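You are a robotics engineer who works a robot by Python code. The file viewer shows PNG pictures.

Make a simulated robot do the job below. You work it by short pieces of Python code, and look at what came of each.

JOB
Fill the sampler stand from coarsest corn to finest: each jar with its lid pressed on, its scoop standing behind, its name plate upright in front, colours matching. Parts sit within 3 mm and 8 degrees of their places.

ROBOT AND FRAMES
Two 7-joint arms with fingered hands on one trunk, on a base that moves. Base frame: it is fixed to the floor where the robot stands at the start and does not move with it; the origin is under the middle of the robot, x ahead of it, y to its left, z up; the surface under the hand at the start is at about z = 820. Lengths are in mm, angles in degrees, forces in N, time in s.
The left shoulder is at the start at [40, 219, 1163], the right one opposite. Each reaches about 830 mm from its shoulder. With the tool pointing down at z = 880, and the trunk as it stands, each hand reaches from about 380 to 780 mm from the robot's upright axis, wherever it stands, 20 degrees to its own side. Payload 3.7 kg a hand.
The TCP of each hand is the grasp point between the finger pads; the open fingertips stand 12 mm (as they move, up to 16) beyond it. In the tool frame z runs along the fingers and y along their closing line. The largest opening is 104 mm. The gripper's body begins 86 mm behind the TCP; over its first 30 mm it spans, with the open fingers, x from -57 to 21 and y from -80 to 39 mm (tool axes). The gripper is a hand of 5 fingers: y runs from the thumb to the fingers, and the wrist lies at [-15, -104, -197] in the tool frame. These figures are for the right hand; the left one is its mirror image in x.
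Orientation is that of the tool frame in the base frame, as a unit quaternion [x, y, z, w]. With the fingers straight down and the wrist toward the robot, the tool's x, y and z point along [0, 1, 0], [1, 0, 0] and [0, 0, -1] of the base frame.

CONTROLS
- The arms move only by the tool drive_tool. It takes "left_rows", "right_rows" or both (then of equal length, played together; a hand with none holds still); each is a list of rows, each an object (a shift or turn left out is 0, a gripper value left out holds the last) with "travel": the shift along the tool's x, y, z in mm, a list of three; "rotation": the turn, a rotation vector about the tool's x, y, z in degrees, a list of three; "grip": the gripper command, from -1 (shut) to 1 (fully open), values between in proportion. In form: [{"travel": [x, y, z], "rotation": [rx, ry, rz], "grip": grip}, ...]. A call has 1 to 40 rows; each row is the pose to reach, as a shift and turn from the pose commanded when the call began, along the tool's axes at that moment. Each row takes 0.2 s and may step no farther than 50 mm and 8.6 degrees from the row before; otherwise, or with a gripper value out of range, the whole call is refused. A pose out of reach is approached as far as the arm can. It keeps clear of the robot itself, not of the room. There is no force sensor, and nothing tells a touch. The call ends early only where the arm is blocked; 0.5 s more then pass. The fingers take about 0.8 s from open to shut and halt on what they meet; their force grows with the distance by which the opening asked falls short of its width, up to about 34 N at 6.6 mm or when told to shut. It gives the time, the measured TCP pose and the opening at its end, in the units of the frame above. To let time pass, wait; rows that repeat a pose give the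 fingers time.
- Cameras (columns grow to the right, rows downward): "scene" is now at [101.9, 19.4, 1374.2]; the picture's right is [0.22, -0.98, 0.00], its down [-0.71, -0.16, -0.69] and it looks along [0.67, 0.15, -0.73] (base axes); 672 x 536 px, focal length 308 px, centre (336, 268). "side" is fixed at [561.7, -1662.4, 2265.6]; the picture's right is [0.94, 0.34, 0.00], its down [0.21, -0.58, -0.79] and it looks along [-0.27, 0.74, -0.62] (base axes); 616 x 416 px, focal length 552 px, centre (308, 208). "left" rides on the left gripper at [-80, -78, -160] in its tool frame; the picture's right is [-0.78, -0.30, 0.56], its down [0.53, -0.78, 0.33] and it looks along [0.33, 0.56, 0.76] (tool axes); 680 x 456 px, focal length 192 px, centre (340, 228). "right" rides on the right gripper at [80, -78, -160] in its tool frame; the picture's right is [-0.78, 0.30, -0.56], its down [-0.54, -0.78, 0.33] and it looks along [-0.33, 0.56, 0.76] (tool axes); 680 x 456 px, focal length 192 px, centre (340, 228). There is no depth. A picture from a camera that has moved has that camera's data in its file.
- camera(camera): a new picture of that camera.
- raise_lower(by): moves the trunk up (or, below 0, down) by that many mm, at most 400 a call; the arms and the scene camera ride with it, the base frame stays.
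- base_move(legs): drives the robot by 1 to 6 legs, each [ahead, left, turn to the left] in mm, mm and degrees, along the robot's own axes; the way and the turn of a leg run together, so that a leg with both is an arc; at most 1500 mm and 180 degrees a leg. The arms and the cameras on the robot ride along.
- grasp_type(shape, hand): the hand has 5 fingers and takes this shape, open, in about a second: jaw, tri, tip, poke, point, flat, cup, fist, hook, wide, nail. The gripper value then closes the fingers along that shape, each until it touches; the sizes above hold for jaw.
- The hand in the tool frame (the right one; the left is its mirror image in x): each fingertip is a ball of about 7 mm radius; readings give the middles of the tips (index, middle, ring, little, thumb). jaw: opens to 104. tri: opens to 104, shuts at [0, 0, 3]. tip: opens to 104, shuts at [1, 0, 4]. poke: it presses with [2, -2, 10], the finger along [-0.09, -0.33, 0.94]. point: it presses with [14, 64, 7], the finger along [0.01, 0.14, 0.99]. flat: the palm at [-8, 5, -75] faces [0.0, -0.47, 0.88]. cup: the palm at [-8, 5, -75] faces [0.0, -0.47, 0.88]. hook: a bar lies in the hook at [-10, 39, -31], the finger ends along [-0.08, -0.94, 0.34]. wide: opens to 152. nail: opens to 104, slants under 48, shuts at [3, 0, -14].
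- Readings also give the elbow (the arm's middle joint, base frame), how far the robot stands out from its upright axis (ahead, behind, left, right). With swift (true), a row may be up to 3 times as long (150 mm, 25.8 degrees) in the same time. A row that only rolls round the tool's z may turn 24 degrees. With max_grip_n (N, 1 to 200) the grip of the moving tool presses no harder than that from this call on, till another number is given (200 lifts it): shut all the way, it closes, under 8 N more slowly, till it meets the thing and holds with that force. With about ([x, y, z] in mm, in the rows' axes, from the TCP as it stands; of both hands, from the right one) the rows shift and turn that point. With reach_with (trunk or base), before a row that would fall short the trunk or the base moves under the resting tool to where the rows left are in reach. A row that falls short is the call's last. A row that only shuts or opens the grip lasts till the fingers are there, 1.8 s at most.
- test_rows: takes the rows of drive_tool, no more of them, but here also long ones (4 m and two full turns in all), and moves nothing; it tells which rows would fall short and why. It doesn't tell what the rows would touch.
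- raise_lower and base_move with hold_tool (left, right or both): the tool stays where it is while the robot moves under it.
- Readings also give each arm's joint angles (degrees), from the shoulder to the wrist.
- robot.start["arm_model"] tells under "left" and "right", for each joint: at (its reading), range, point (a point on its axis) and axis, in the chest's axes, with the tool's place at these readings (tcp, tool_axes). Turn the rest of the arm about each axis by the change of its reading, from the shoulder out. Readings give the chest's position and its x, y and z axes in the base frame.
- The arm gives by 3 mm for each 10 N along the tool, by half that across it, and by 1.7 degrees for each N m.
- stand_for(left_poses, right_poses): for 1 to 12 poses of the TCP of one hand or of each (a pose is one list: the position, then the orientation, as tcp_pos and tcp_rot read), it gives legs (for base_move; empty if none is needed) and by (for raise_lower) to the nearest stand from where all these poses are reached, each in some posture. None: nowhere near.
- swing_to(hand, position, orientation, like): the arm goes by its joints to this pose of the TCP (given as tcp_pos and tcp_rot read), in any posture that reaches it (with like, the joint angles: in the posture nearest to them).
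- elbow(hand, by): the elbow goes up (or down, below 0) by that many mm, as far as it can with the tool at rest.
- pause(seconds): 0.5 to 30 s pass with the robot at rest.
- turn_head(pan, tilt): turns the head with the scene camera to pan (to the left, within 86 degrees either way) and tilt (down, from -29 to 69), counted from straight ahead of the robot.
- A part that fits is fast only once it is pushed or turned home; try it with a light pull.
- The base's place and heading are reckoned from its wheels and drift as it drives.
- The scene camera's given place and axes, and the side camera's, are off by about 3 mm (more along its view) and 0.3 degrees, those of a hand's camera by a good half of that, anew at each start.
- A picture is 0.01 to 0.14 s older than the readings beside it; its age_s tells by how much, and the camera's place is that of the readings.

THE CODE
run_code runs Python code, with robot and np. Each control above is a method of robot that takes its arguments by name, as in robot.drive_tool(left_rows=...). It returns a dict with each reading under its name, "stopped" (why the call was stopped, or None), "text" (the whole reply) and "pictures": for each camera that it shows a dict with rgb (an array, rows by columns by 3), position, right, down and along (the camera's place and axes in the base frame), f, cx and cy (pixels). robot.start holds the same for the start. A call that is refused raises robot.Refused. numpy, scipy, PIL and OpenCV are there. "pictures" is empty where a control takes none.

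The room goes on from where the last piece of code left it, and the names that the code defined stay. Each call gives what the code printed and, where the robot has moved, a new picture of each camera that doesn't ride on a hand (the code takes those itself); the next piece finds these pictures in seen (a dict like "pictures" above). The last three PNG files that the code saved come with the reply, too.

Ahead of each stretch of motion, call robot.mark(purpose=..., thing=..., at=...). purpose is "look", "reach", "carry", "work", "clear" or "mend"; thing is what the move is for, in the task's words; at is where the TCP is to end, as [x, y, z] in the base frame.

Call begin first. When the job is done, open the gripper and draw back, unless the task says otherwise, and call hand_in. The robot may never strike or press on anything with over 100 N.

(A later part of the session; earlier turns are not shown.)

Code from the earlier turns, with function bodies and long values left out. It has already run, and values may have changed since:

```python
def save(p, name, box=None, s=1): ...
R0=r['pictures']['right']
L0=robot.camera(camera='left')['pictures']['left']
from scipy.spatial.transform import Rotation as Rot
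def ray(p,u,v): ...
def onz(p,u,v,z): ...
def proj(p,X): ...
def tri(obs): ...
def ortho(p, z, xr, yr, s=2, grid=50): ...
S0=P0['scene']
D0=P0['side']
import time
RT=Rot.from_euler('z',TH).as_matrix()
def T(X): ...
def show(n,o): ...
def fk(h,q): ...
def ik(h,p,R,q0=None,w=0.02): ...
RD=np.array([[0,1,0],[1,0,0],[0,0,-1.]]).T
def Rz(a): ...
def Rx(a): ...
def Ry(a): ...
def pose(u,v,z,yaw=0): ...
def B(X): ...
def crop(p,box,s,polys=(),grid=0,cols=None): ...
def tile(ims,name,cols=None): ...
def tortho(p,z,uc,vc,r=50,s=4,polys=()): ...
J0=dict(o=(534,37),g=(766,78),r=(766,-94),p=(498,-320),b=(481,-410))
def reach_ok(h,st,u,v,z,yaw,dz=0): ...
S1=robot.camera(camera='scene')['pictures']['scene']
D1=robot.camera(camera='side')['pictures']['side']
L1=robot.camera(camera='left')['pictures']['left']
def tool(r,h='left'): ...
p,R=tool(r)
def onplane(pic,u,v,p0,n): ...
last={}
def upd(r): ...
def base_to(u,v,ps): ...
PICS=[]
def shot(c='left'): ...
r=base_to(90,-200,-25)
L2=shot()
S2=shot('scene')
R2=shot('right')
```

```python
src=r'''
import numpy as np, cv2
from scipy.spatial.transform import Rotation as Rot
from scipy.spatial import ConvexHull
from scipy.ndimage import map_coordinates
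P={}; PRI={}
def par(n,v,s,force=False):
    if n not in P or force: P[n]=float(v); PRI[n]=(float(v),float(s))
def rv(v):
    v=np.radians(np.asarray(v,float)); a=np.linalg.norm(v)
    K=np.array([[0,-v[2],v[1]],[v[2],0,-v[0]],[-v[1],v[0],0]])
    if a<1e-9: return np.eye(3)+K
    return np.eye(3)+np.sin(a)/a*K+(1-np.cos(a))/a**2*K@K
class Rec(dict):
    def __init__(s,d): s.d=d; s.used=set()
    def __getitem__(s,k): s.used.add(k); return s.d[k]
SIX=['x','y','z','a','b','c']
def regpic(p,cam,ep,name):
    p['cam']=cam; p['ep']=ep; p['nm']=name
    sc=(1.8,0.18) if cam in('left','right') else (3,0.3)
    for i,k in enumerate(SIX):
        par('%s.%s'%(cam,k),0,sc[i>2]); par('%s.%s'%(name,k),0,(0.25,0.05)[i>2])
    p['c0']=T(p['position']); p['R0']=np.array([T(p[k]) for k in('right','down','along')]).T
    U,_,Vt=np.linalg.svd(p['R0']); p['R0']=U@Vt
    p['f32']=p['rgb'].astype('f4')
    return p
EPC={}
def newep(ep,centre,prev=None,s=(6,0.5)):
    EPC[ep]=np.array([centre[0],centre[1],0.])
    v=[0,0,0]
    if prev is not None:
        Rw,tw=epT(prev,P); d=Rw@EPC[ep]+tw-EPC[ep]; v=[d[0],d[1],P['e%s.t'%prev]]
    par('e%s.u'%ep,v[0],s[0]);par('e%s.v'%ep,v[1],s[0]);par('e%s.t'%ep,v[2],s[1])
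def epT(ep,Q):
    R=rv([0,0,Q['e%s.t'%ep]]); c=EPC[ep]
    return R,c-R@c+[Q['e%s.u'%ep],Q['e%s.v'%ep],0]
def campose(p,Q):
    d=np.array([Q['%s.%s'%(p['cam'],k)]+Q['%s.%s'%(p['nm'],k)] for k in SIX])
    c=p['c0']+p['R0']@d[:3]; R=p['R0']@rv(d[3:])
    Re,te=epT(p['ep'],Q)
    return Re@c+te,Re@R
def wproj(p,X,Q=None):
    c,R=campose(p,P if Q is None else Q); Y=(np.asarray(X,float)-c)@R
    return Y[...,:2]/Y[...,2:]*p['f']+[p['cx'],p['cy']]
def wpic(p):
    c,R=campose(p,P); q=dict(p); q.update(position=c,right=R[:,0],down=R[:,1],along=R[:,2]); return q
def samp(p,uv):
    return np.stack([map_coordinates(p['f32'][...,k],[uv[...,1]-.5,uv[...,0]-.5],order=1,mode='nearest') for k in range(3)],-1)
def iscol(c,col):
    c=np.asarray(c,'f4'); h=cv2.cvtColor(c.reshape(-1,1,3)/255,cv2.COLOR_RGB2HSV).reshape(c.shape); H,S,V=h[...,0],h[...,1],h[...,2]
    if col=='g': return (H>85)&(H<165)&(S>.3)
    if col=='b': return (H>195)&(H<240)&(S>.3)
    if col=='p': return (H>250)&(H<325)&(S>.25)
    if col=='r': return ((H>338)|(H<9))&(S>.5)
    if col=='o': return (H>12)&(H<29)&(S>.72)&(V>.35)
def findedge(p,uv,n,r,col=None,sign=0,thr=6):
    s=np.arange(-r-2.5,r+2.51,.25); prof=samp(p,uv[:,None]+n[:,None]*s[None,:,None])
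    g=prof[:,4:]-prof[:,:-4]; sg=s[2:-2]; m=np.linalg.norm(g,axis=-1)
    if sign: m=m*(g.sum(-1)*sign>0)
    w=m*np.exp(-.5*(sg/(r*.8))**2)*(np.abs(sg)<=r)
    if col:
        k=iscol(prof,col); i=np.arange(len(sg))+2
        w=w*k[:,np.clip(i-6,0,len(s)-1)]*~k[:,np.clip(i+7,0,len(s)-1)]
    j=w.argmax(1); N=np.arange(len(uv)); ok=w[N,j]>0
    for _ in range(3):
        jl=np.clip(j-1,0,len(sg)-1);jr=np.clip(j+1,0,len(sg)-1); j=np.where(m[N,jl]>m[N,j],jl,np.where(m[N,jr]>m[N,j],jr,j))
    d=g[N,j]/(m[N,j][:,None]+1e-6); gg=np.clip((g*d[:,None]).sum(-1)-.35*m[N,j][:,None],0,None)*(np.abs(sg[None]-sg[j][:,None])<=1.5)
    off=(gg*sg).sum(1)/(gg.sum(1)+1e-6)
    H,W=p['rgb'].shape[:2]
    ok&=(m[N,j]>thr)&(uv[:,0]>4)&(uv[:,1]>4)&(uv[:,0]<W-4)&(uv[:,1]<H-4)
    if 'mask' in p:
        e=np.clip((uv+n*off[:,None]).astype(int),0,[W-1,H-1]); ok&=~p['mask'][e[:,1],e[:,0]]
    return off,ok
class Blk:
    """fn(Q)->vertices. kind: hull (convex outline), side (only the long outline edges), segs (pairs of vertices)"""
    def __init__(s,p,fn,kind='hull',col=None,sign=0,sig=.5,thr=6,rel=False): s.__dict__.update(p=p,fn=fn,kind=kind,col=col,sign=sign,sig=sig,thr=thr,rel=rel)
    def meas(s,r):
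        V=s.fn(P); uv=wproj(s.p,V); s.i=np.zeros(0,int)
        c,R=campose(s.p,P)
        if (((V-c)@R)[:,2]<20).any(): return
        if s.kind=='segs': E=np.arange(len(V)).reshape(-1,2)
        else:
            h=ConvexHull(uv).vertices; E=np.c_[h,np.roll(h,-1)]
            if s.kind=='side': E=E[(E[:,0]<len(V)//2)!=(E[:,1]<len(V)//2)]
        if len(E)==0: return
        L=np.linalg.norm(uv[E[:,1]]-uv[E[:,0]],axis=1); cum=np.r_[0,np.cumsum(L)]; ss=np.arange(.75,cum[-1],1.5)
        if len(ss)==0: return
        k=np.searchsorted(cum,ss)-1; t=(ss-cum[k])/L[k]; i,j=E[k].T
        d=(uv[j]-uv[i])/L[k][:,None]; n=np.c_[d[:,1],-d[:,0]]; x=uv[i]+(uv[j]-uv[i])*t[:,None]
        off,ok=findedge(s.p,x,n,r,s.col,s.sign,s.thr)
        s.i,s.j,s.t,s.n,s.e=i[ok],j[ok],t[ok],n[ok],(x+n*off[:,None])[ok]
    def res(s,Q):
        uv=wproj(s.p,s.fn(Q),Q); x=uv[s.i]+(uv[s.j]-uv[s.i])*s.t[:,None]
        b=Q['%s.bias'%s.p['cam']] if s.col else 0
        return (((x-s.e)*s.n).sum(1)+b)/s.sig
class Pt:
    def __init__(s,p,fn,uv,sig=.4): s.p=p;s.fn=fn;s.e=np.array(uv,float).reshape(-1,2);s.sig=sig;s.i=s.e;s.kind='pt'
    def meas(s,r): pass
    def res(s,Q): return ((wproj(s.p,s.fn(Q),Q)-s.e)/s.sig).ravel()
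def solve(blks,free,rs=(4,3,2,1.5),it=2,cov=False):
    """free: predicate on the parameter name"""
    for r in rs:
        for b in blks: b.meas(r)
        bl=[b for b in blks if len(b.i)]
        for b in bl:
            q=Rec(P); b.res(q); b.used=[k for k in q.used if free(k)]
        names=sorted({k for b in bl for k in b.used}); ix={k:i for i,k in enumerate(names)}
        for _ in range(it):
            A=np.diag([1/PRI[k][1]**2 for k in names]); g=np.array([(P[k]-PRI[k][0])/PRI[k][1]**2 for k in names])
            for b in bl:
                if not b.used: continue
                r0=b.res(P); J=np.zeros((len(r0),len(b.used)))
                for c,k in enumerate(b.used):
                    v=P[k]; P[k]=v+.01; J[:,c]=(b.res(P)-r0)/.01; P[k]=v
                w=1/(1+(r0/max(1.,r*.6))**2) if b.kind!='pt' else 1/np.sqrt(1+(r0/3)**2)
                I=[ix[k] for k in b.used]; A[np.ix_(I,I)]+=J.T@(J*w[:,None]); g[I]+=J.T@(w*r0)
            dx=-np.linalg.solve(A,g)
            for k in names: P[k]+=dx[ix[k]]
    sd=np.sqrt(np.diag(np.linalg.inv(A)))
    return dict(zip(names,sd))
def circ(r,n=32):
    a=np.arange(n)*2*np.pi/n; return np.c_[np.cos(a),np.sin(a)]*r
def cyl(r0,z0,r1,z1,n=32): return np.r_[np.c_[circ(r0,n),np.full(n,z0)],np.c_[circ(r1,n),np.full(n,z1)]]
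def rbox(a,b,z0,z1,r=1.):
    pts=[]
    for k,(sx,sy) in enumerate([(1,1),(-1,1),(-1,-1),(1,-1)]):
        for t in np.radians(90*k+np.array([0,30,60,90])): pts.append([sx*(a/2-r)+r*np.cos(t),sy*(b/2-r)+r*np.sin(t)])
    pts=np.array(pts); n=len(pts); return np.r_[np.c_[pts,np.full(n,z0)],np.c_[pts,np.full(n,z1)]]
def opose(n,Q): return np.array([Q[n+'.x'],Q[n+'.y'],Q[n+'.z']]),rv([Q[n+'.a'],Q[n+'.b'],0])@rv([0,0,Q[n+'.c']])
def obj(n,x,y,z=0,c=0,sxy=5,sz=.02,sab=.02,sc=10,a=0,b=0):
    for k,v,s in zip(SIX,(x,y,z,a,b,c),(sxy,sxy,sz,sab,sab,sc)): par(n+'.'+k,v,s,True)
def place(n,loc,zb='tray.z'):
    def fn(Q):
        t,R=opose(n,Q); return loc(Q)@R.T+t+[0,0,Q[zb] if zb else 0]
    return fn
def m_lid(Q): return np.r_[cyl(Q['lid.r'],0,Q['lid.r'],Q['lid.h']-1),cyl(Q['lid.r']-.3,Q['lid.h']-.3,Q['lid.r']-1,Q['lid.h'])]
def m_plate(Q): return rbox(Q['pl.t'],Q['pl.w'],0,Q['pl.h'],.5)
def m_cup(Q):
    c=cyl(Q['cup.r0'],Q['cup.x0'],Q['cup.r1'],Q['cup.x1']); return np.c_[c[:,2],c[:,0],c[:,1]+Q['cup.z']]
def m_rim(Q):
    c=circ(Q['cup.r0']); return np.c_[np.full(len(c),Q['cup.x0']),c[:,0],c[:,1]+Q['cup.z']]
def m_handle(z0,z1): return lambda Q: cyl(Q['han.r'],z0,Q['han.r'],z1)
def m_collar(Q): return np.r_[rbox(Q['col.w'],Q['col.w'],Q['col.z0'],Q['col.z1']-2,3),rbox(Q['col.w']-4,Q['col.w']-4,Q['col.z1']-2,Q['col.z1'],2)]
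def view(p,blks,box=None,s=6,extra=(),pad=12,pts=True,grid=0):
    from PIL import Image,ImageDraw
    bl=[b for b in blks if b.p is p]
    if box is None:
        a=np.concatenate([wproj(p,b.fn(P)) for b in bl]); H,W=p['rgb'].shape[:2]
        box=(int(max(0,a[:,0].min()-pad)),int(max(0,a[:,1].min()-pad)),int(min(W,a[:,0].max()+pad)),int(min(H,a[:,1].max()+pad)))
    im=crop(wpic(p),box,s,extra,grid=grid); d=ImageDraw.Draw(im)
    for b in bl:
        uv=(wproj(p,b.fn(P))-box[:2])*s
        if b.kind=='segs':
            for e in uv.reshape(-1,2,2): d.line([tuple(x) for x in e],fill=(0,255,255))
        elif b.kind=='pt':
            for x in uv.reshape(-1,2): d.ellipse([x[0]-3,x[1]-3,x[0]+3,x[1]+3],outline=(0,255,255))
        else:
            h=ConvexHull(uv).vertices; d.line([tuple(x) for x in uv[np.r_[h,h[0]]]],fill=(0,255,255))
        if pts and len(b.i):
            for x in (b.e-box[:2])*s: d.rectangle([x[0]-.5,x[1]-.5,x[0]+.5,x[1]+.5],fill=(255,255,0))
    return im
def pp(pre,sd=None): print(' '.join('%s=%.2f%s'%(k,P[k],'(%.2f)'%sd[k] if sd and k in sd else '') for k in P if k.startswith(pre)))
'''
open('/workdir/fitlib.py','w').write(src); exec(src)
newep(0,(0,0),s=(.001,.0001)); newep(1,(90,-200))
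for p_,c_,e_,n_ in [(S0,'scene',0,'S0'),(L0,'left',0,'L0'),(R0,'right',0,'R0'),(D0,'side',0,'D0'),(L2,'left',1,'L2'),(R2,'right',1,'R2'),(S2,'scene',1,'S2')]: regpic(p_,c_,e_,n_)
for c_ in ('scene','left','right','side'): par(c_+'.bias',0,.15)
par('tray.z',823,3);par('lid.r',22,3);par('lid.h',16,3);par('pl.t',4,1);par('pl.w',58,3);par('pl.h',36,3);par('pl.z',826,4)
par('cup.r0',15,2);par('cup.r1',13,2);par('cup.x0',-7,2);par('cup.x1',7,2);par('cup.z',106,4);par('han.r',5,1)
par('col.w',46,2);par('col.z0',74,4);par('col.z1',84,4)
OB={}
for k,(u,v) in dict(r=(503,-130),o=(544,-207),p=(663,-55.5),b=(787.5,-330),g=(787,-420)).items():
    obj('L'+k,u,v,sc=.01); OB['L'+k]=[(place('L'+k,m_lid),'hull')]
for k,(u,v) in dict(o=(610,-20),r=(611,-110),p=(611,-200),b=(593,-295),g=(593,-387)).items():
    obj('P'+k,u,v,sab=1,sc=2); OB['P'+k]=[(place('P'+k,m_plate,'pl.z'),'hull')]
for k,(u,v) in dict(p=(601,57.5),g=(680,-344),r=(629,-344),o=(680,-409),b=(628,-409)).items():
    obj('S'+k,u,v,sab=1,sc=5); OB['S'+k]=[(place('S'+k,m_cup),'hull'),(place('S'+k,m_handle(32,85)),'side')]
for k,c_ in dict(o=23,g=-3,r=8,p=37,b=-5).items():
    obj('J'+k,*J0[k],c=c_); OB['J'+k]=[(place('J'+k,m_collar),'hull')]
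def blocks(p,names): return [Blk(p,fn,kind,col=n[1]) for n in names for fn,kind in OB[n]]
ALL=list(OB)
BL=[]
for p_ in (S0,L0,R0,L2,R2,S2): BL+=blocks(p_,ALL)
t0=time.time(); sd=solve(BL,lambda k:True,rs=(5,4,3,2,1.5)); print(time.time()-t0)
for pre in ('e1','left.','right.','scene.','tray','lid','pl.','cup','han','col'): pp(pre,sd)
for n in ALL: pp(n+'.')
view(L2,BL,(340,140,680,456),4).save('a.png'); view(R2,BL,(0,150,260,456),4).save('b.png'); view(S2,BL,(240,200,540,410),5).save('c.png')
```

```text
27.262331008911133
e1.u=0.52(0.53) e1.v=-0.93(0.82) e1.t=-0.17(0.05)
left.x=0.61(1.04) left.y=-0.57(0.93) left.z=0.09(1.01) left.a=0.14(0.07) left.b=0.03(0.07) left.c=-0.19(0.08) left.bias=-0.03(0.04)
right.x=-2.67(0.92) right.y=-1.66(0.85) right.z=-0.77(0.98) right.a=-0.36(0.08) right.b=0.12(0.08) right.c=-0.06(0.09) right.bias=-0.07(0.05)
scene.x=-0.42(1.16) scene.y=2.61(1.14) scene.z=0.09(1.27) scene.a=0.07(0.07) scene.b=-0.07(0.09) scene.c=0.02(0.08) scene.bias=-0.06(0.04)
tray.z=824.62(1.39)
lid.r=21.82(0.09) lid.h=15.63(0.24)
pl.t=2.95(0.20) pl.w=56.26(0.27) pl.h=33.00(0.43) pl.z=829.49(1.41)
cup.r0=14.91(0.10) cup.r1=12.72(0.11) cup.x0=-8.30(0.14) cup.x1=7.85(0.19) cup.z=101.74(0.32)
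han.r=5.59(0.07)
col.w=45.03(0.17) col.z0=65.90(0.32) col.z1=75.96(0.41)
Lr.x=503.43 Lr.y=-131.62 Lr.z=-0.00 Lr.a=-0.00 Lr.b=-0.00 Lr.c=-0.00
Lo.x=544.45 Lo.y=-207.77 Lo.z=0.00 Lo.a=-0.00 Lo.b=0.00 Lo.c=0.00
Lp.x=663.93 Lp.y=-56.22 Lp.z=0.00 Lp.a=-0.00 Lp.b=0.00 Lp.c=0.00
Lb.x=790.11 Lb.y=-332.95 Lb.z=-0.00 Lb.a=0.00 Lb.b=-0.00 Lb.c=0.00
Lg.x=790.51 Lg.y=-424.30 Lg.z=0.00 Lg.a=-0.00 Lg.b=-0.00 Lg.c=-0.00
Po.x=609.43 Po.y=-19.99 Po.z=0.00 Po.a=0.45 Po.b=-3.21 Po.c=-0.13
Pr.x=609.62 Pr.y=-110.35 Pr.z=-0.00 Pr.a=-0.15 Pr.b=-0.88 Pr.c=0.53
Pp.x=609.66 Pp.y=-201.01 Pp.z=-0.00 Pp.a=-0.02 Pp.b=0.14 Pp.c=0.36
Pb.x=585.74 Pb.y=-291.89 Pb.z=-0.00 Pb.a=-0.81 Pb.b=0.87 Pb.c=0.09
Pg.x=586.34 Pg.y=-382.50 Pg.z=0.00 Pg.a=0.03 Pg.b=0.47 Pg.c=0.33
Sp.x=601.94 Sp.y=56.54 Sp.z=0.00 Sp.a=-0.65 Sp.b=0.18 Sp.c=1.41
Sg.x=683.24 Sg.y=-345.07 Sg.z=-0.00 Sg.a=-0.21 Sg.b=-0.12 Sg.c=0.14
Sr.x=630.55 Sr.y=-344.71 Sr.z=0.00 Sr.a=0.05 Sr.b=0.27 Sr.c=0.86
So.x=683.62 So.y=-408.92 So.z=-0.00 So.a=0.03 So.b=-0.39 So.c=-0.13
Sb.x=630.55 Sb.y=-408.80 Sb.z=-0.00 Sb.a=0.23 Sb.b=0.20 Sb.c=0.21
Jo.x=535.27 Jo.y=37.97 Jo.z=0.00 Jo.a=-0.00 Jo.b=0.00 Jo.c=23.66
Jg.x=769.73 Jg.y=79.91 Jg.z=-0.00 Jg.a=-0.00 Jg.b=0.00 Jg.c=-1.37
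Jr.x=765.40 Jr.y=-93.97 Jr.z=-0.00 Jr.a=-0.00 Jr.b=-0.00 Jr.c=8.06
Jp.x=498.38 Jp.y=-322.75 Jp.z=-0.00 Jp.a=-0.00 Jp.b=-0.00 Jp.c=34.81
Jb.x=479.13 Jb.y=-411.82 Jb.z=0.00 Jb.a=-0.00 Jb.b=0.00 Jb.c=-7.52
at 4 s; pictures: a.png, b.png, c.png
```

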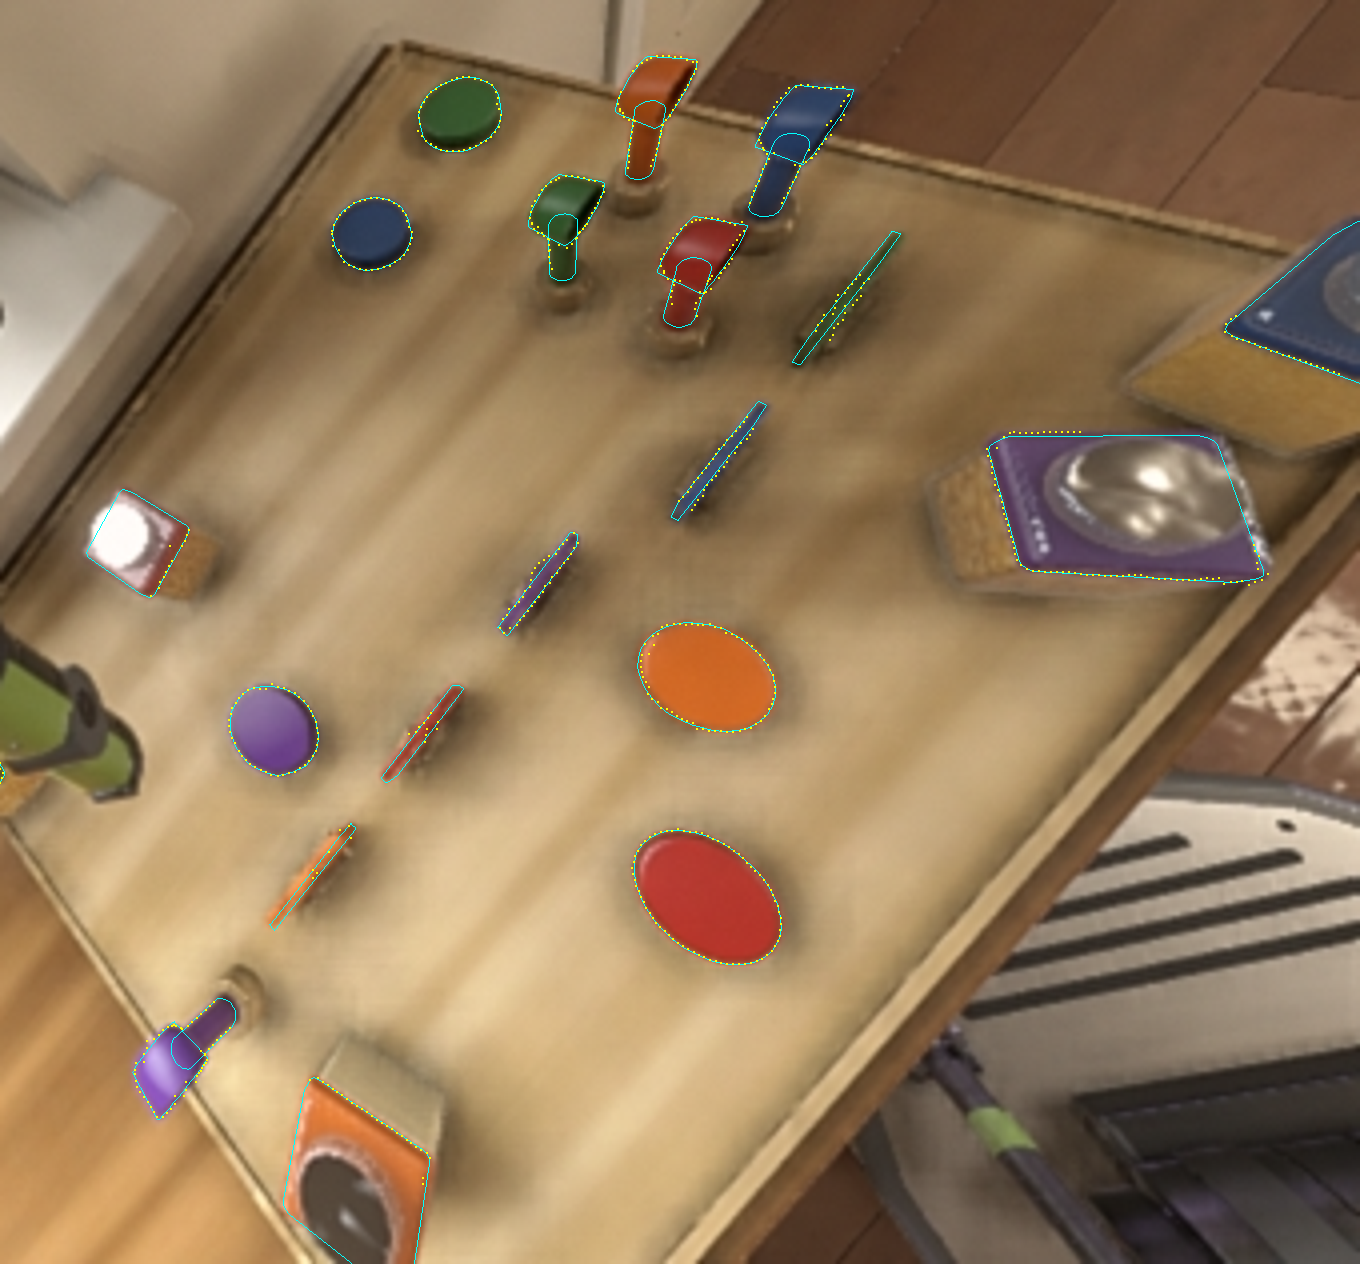

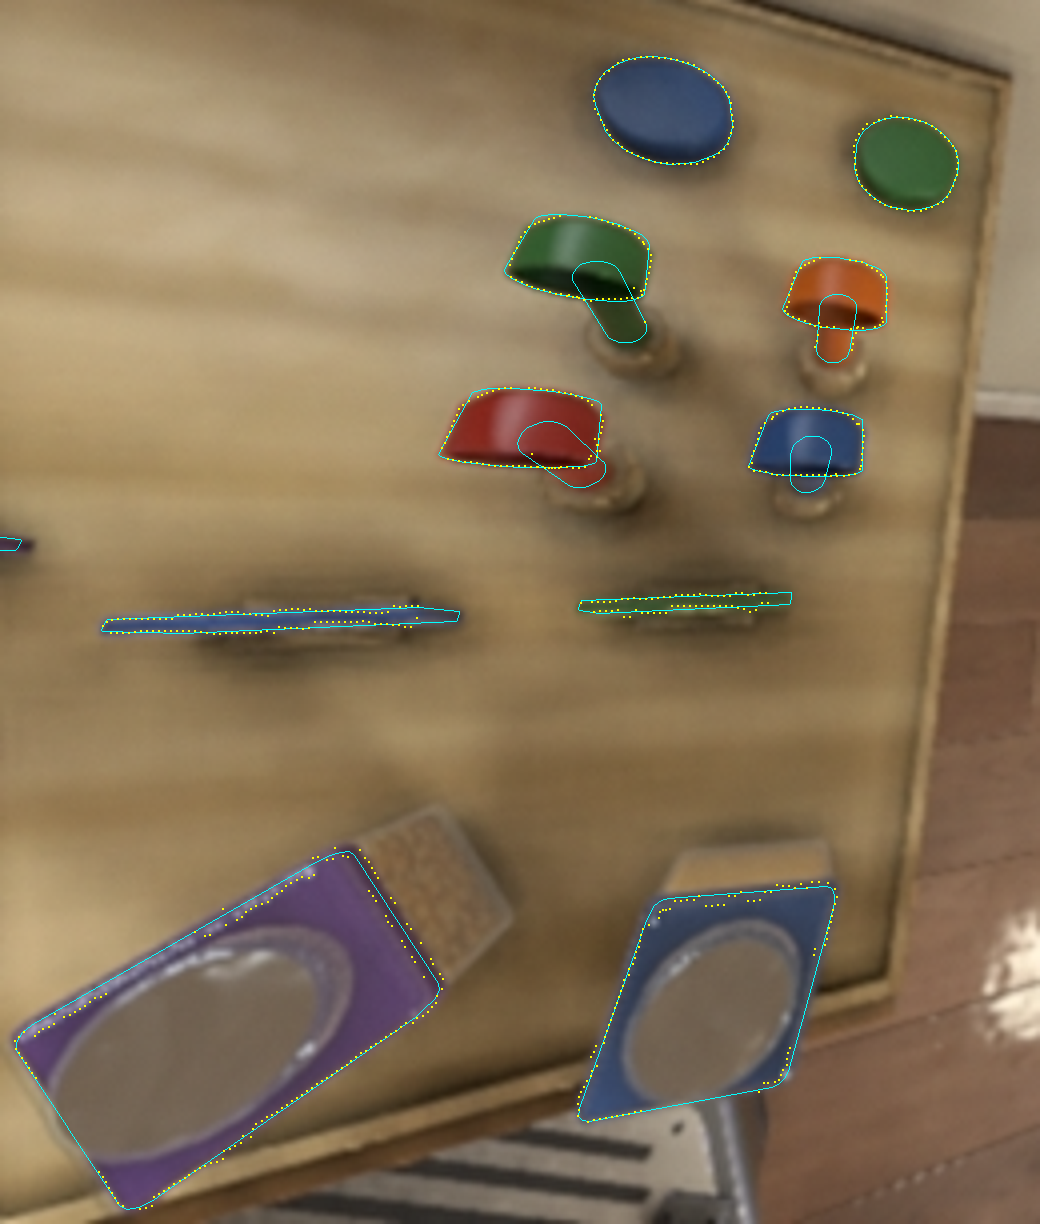

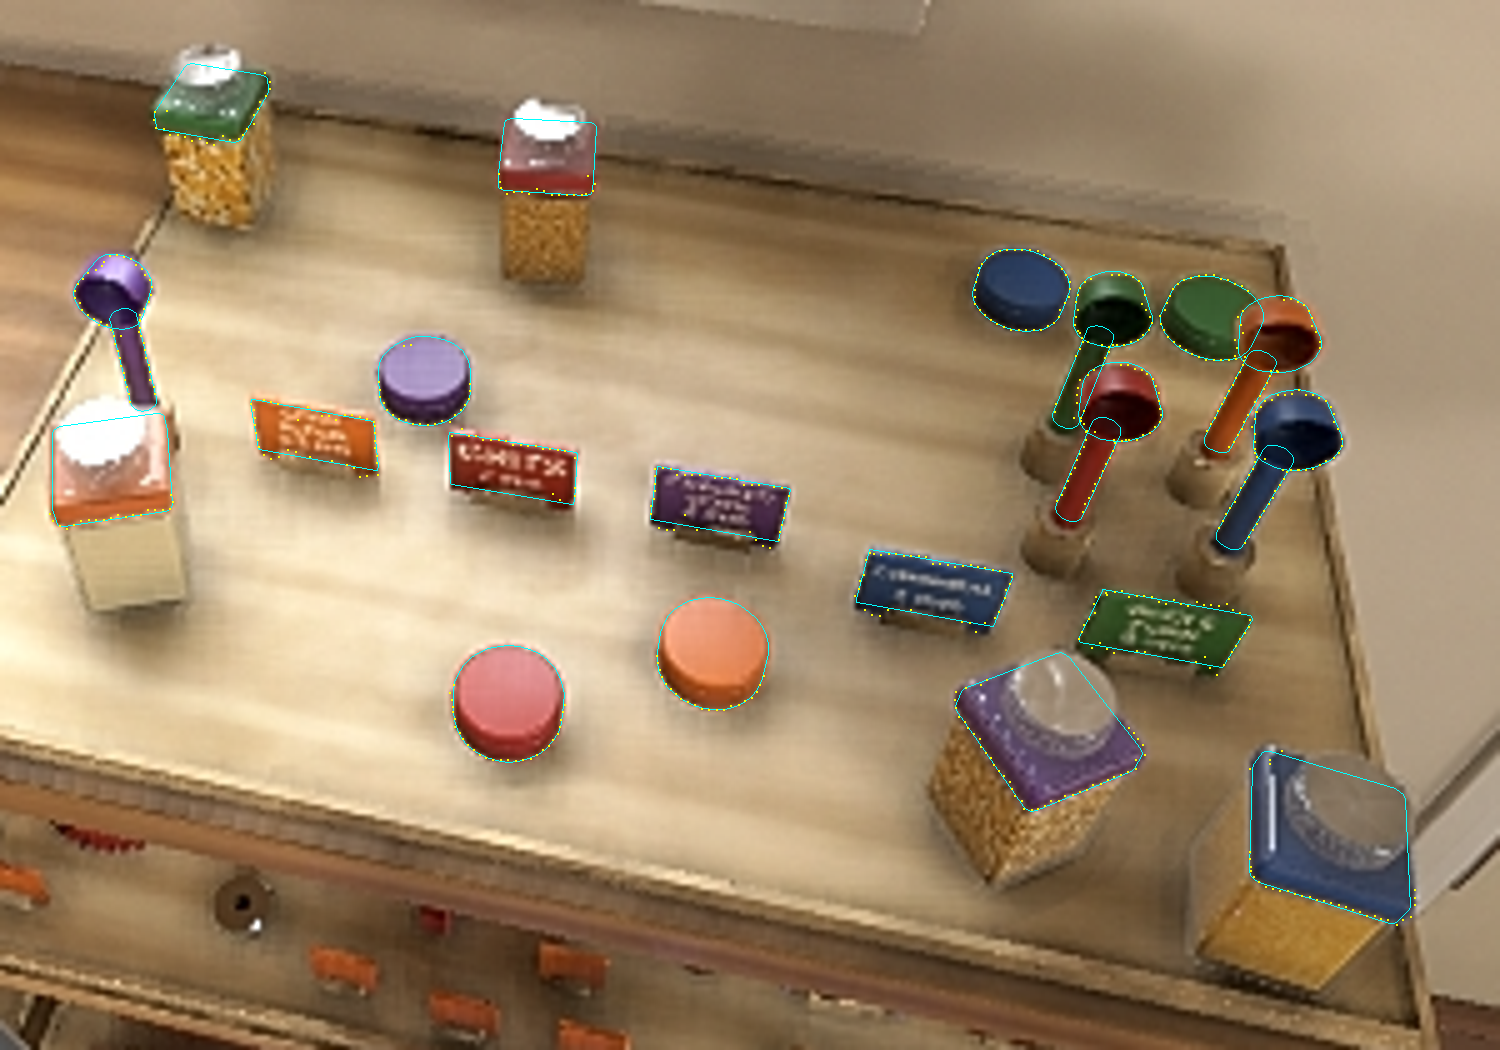

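```python
src=r'''
from scipy.spatial.transform import Slerp
EP=[1]
def cur(h='left'):
    p,R=tool(last,h); Re,te=epT(EP[0],P); return Re@T(p)+te, Re@RT.T@R
def ori(yaw=0,pitch=0,roll=0): return rv([roll,pitch,0])@Rz(yaw)@RD
def eul(R):
    M=R@RD.T; z=M[:,2]; roll=np.degrees(np.arctan2(-z[1],z[2])); pitch=np.degrees(np.arctan2(z[0],z[2]))
    Y=rv([roll,pitch,0]).T@M; return np.array([np.degrees(np.arctan2(Y[1,0],Y[0,0])),pitch,roll])
def gv(w): return float(np.clip(2*w/104-1,-1,1))
GRIP={'left':1.0,'right':1.0}
def mkrows(wps,h='left',n=None,step=42,ang=7.,blend=40,width=None,gfrac=(0.,.8),ease=True):
    """wps: [(pos,R or None)] in the world (table) frame"""
    p0,R0=cur(h); ps=[p0]; Rs=[R0]
    for p,R in wps: ps.append(np.array(p,float)); Rs.append(Rs[-1] if R is None else R)
    ps=np.array(ps); m=len(ps)
    L=np.array([max(np.linalg.norm(ps[i+1]-ps[i]),np.degrees(Rot.from_matrix(Rs[i+1]@Rs[i].T).magnitude())*step/ang,1e-3) for i in range(m-1)]); cum=np.r_[0,np.cumsum(L)]
    sl=Slerp(cum,Rot.from_matrix(Rs))
    lin=lambda s:np.array([np.interp(s,cum,ps[:,k]) for k in range(3)])
    def at(s):
        for i in range(1,m-1):
            b=min(blend,L[i-1]/2,L[i]/2)
            if abs(s-cum[i])<b:
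                t=(s-cum[i]+b)/(2*b); return (1-t)**2*lin(cum[i]-b)+2*t*(1-t)*ps[i]+t*t*lin(cum[i]+b)
        return lin(s)
    def prof(n):
        w=np.ones(n)
        if ease and n>=3:
            w[0]=w[-1]=.4
            if n>=6: w[0]=w[-1]=.3; w[1]=w[-2]=.7
        return np.cumsum(w)/w.sum(),1/w.sum()
    if n is None:
        n=1
        while prof(n)[1]*cum[-1]>step: n+=1
    rows=[]; g0=GRIP[h]
    for k,f in enumerate(prof(n)[0]):
        s=min(f*cum[-1],cum[-1]); R=sl(s).as_matrix()
        row=dict(travel=[float(x) for x in R0.T@(at(s)-p0)],rotation=[float(x) for x in np.degrees(Rot.from_matrix(R0.T@R).as_rotvec())])
        if width is not None:
            t=np.clip(((k+1)/n-gfrac[0])/(gfrac[1]-gfrac[0]),0,1); row['grip']=float(g0+(gv(width)-g0)*t)
        rows.append(row)
    return rows
def status():
    p,R=cur(); print('tcp',p,'ypr',eul(R).round(2).tolist(),'w',last['left_gripper_width'],'q',last['left_joint angles'],'elb',T(last['left_elbow']),'t',last['clock'])
def drive(rows,right=None,**kw):
    a=dict(left_rows=rows,**kw)
    if right: a['right_rows']=right
    r=upd(robot.drive_tool(**a))
    for x in rows:
        if 'grip' in x: GRIP['left']=x['grip']
    if r.get('stopped'): print(r['text'][:400])
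    status(); return r
def check(rows,right=None):
    a=dict(left_rows=rows)
    if right: a['right_rows']=right
    t=robot.test_rows(**a)['text']; print(len(rows),'rows:',t); return t
def mark(purpose,thing,at):
    Re,te=epT(EP[0],P); robot.mark(purpose=purpose,thing=thing,at=[float(x) for x in B(Re.T@(np.array(at,float)-te))])
def snap(c='left'):
    p=shot(c); regpic(p,c,EP[0],'%s%d'%(c[0],p['id']))
    if c=='left' and 'HMASK' in globals(): p['mask']=HMASK
    return p
'''
open('/workdir/movelib.py','w').write(src); exec(src)
status()
pr,Rr=cur('right'); tgt=np.array([90,-200,0])+Rz(-25)@[400,-400,1060]
rr=mkrows([(tgt,ori(-45))],'right',n=12)
rl=mkrows([([683,-345,1000],ori(0))],n=12,width=32)
check(rl,rr)
```

```text
tcp [ 682.8 -125.  1150.5] ypr [-25.06, 0.2, -0.1] w 102.0 q [86.1, 58.0, -47.3, 101.0, 71.0, -99.6, 33.6] elb [ 492.2  140.9 1168.5] t 4.5
12 rows: every row is in reach
left fingertips at the last pose, as now bent (base frame): [[796.0, -196.0, 999.0], [793.0, -179.0, 998.0], [724.0, -177.0, 1057.0], [722.0, -167.0, 1063.0], [678.0, -212.0, 999.0]]
right fingertips at the last pose, as now bent (base frame): [[474.0, -686.0, 1057.0], [465.0, -701.0, 1056.0], [456.0, -715.0, 1060.0], [446.0, -726.0, 1079.0], [373.0, -627.0, 1058.0]]
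at 4 s; pictures: scene, side
```

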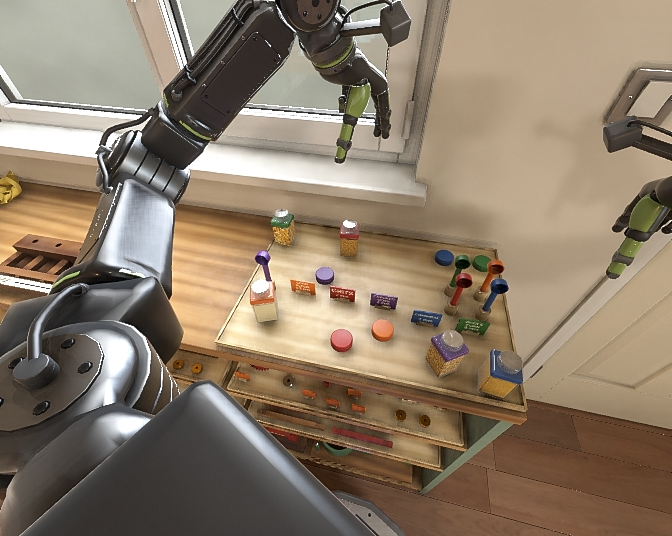

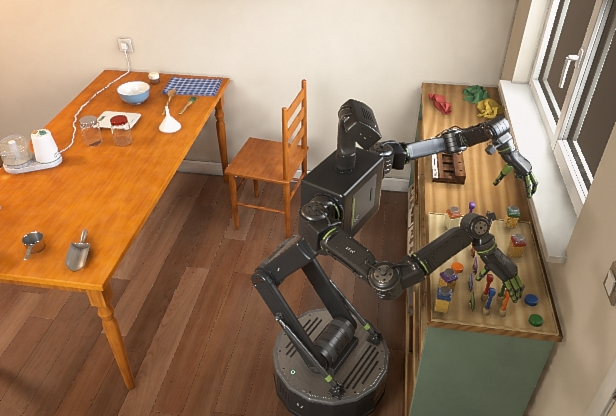

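```python
mark('reach','green scoop',[683,-345,938])
rl=mkrows([([683,-345,985],ori(0))],n=12,width=32)
drive(rl,rr); print(last['left_fingertips'],last['chest position'])
L3=snap(); save(L3,'a.png',None,2)
```

```text
tcp [ 682.7 -346.6  988.1] ypr [-0.06, 0.0, -0.0] w 31.2 q [76.9, 22.6, -66.3, 86.5, 38.7, -100.3, 75.0] elb [ 529.1  -49.7 1105. ] t 7.9
[[-9.3, 23.8, 4.2], [8.9, 23.0, 3.7], [25.1, -7.4, -55.1], [36.1, -7.9, -61.8], [0.3, -23.8, 3.0]] [130.0, -182.6, 1163.8]
at 8 s; pictures: scene, side, a.png
```

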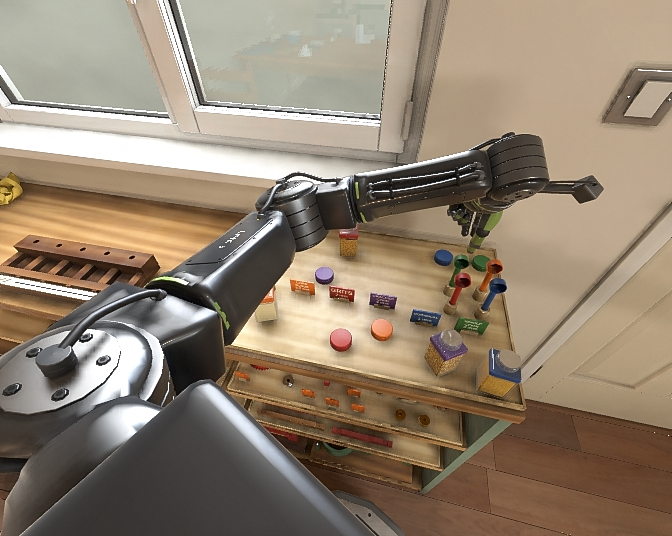

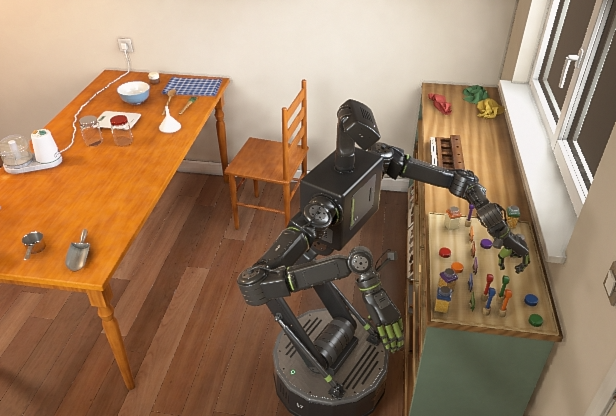

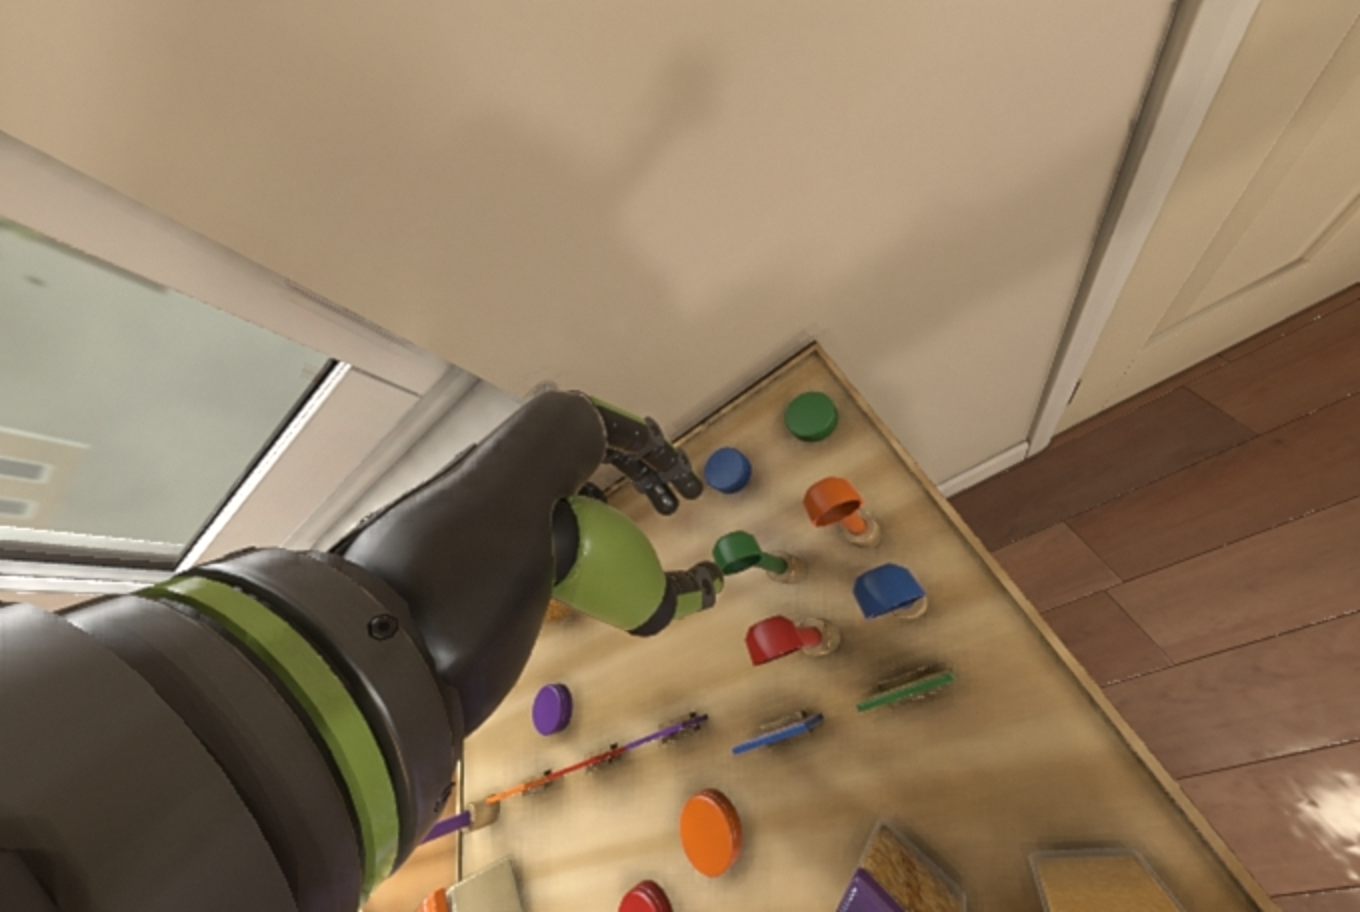

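```python
def tips_w(p):
    t,R=p['tcp']; Re,te=epT(p['ep'],P); return (Re@T((t+p['tips']@R.T).T.T).T).T+te
def ballc(p,c,r=7):
    o,_=campose(p,P); d=(c-o)/np.linalg.norm(c-o); a=np.cross(d,[0,0,1.]); a/=np.linalg.norm(a); b=np.cross(d,a)
    k=circ(r,24); k=np.r_[k,k[:1]]; return c+k[:,:1]*a+k[:,1:]*b
def balls(p): return [ballc(p,c) for c in tips_w(p)[[0,1,4]]]
BL+=blocks(L3,[n for n in ALL if n not in('Sp','Jo','Jg','Jr','Lr')])
sd=solve(BL,lambda k:True,rs=(3,2,1.5))
for pre in ('e1','left.','tray','lid','pl.','cup','han','col','Sg',L3['nm']): pp(pre,sd)
tile([view(L3,BL,(295,205,425,325),7,balls(L3),grid=10),view(L2,[],(310,195,390,350),5,balls(L2),grid=10)],'a.png')
status()
```

```text
e1.u=0.23(0.48) e1.v=-0.20(0.64) e1.t=-0.14(0.04)
left.x=2.43(0.82) left.y=-1.94(0.76) left.z=0.49(0.95) left.a=0.10(0.06) left.b=0.06(0.05) left.c=-0.10(0.06) left.bias=-0.05(0.04)
tray.z=826.06(1.15)
lid.r=21.77(0.07) lid.h=15.42(0.21)
pl.t=3.60(0.12) pl.w=55.83(0.23) pl.h=32.46(0.38) pl.z=831.57(1.18)
cup.r0=14.93(0.08) cup.r1=12.68(0.09) cup.x0=-8.39(0.13) cup.x1=7.93(0.17) cup.z=101.32(0.23)
han.r=5.62(0.06)
col.w=45.65(0.12) col.z0=66.01(0.25) col.z1=77.02(0.32)
Sg.x=681.30(0.81) Sg.y=-344.51(0.85) Sg.z=-0.00(0.02) Sg.a=-0.16(0.22) Sg.b=-0.07(0.22) Sg.c=0.40(0.52)
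l3.x=0.05(0.24) l3.y=-0.18(0.23) l3.z=0.06(0.22) l3.a=0.01(0.04) l3.b=-0.04(0.04) l3.c=0.01(0.04)
tcp [ 682.5 -345.5  988.1] ypr [-0.03, 0.0, -0.0] w 31.2 q [76.9, 22.6, -66.3, 86.5, 38.7, -100.3, 75.0] elb [ 529.1  -49.7 1105. ] t 7.9
at 8 s; pictures: a.png
```

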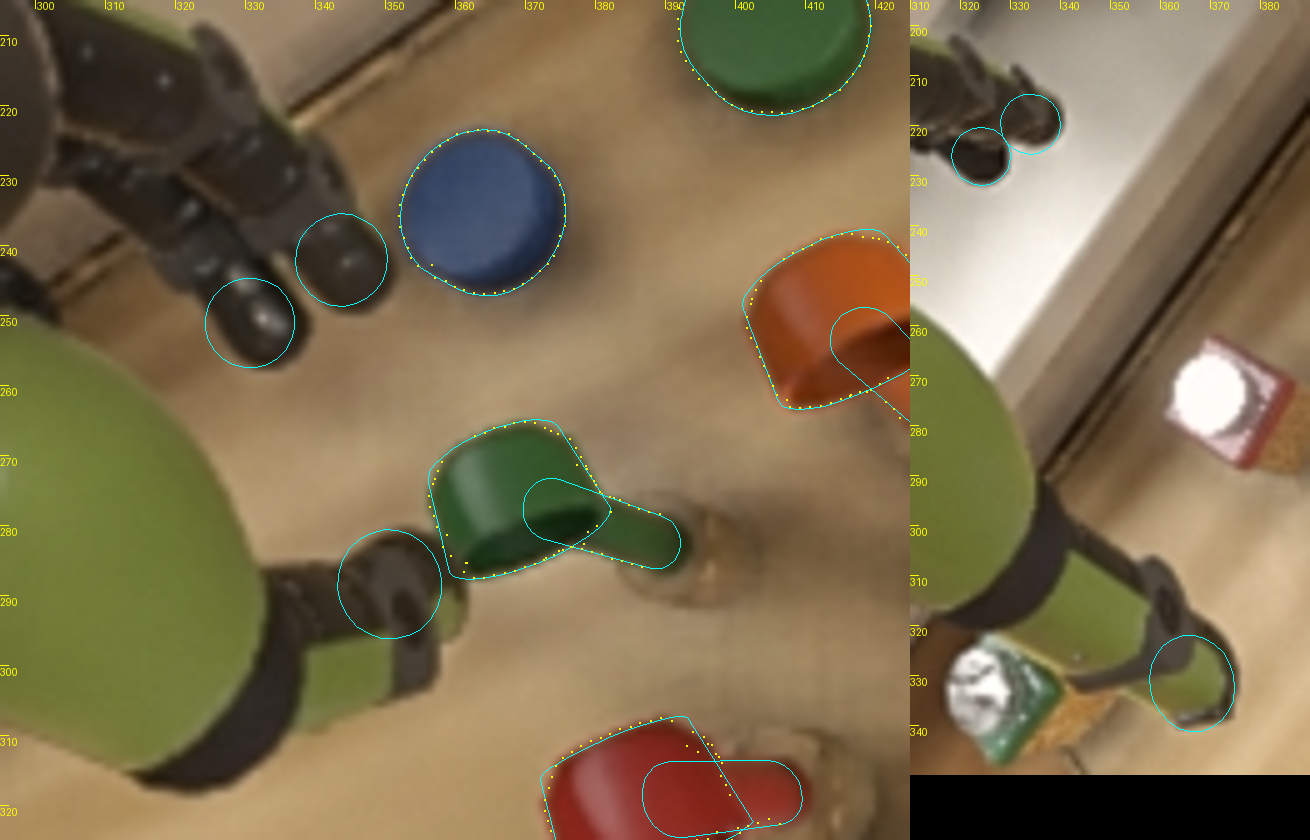

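```python
drive(mkrows([([681.4,-344.6,940.3],ori(0))],n=3))
p,R=cur(); e=np.array([681.4,-344.6,940.3])-p; print(e)
L4a=snap()
if np.abs(e).max()<1.3:
    drive([dict(grip=-1.0)],max_grip_n=6); print(last['left_fingertips'])
L4=snap()
b=blocks(L4,['Sg'])
tile([view(L4a,[],(300,215,410,315),6,balls(L4a),grid=10),view(L4,b,(300,215,410,315),6,balls(L4),grid=10,pts=False) if not [x.meas(2) for x in b] is None else None],'a.png')
```

```text
tcp [ 680.7 -342.9  939.7] ypr [-0.03, 0.0, -0.0] w 31.2 q [72.3, 23.6, -69.0, 87.2, 35.8, -96.0, 77.6] elb [ 521.8  -40.2 1079. ] t 9.0
[ 0.7 -1.7  0.6]
at 9 s; pictures: scene, side, a.png
```

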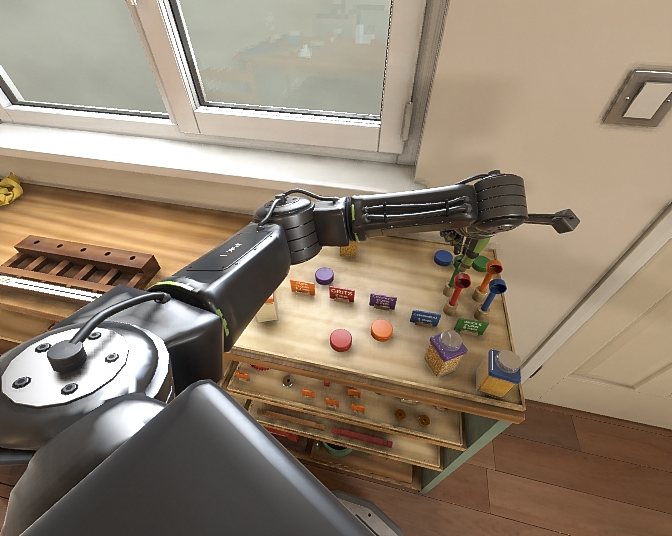

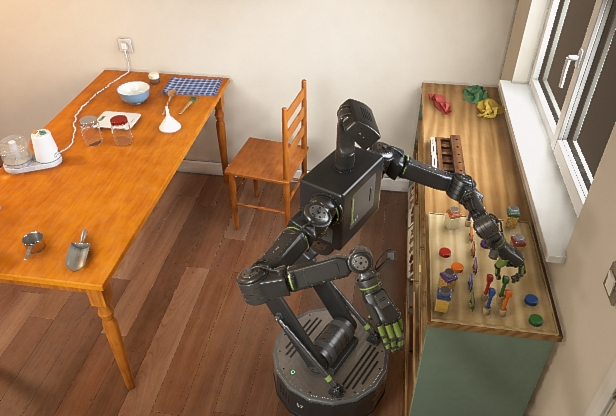

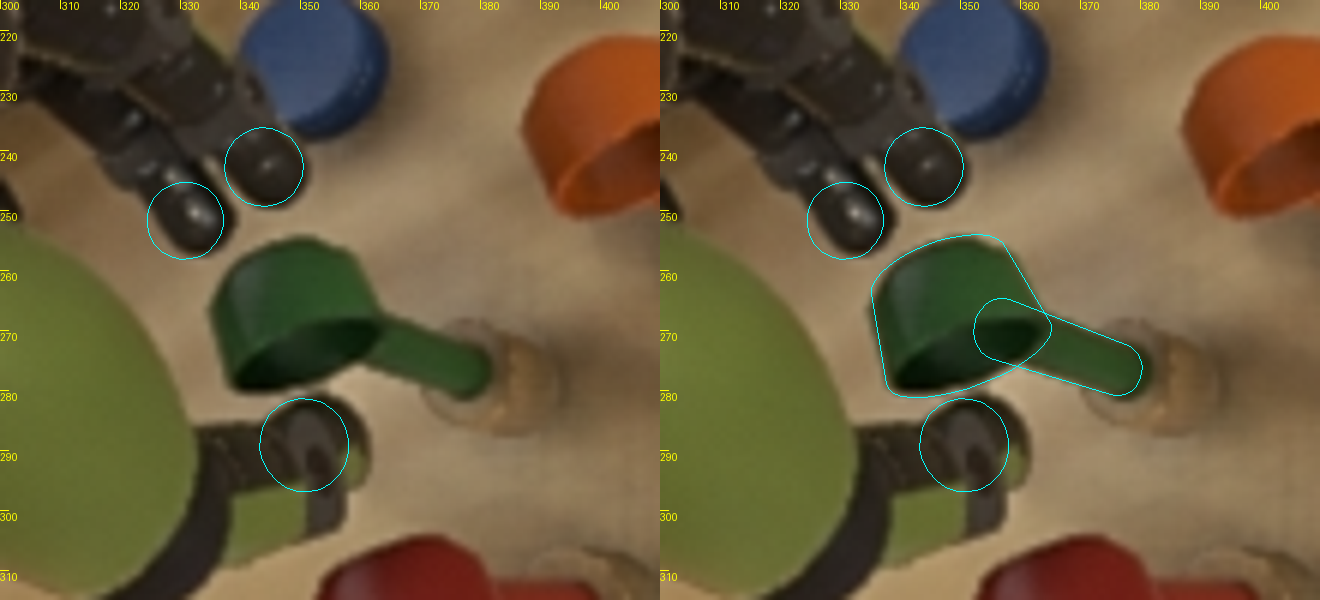

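```python
rows=mkrows([([681.4,-344.6,940.0],None)],n=1); rows.append(dict(rows[-1],grip=-1.0))
drive(rows,max_grip_n=6); print(last['left_fingertips'])
L4=snap()
obj('H',P['Sg.x'],P['Sg.y'],sz=1,sab=5,sc=5)
def scoop_blocks(p,n,col,z0=32): return [Blk(p,place(n,m_cup),'hull',col=col),Blk(p,place(n,m_handle(z0,85)),'side',col=col)]
b=scoop_blocks(L4,'H','g'); sd=solve(b,lambda k:k.startswith('H.'),rs=(3,2,1.5)); pp('H.',sd)
tile([view(L4,[],(300,215,410,315),6,balls(L4),grid=10),view(L4,b,(300,215,410,315),6,grid=10)],'a.png')
```

```text
tcp [ 681.9 -344.8  939.9] ypr [-0.03, 0.0, -0.0] w 14.1 q [72.4, 23.2, -69.0, 86.6, 35.7, -95.8, 77.4] elb [ 523.7  -40.8 1080.4] t 10.7
[[-9.1, 11.5, 3.9], [9.2, 12.9, 4.0], [24.3, -6.7, -59.5], [36.5, -7.5, -66.0], [0.6, -17.0, 2.4]]
H.x=680.45(1.84) H.y=-343.38(2.25) H.z=0.40(0.89) H.a=-0.73(1.33) H.b=0.09(1.06) H.c=-4.77(2.06)
at 11 s; pictures: scene, side, a.png
```

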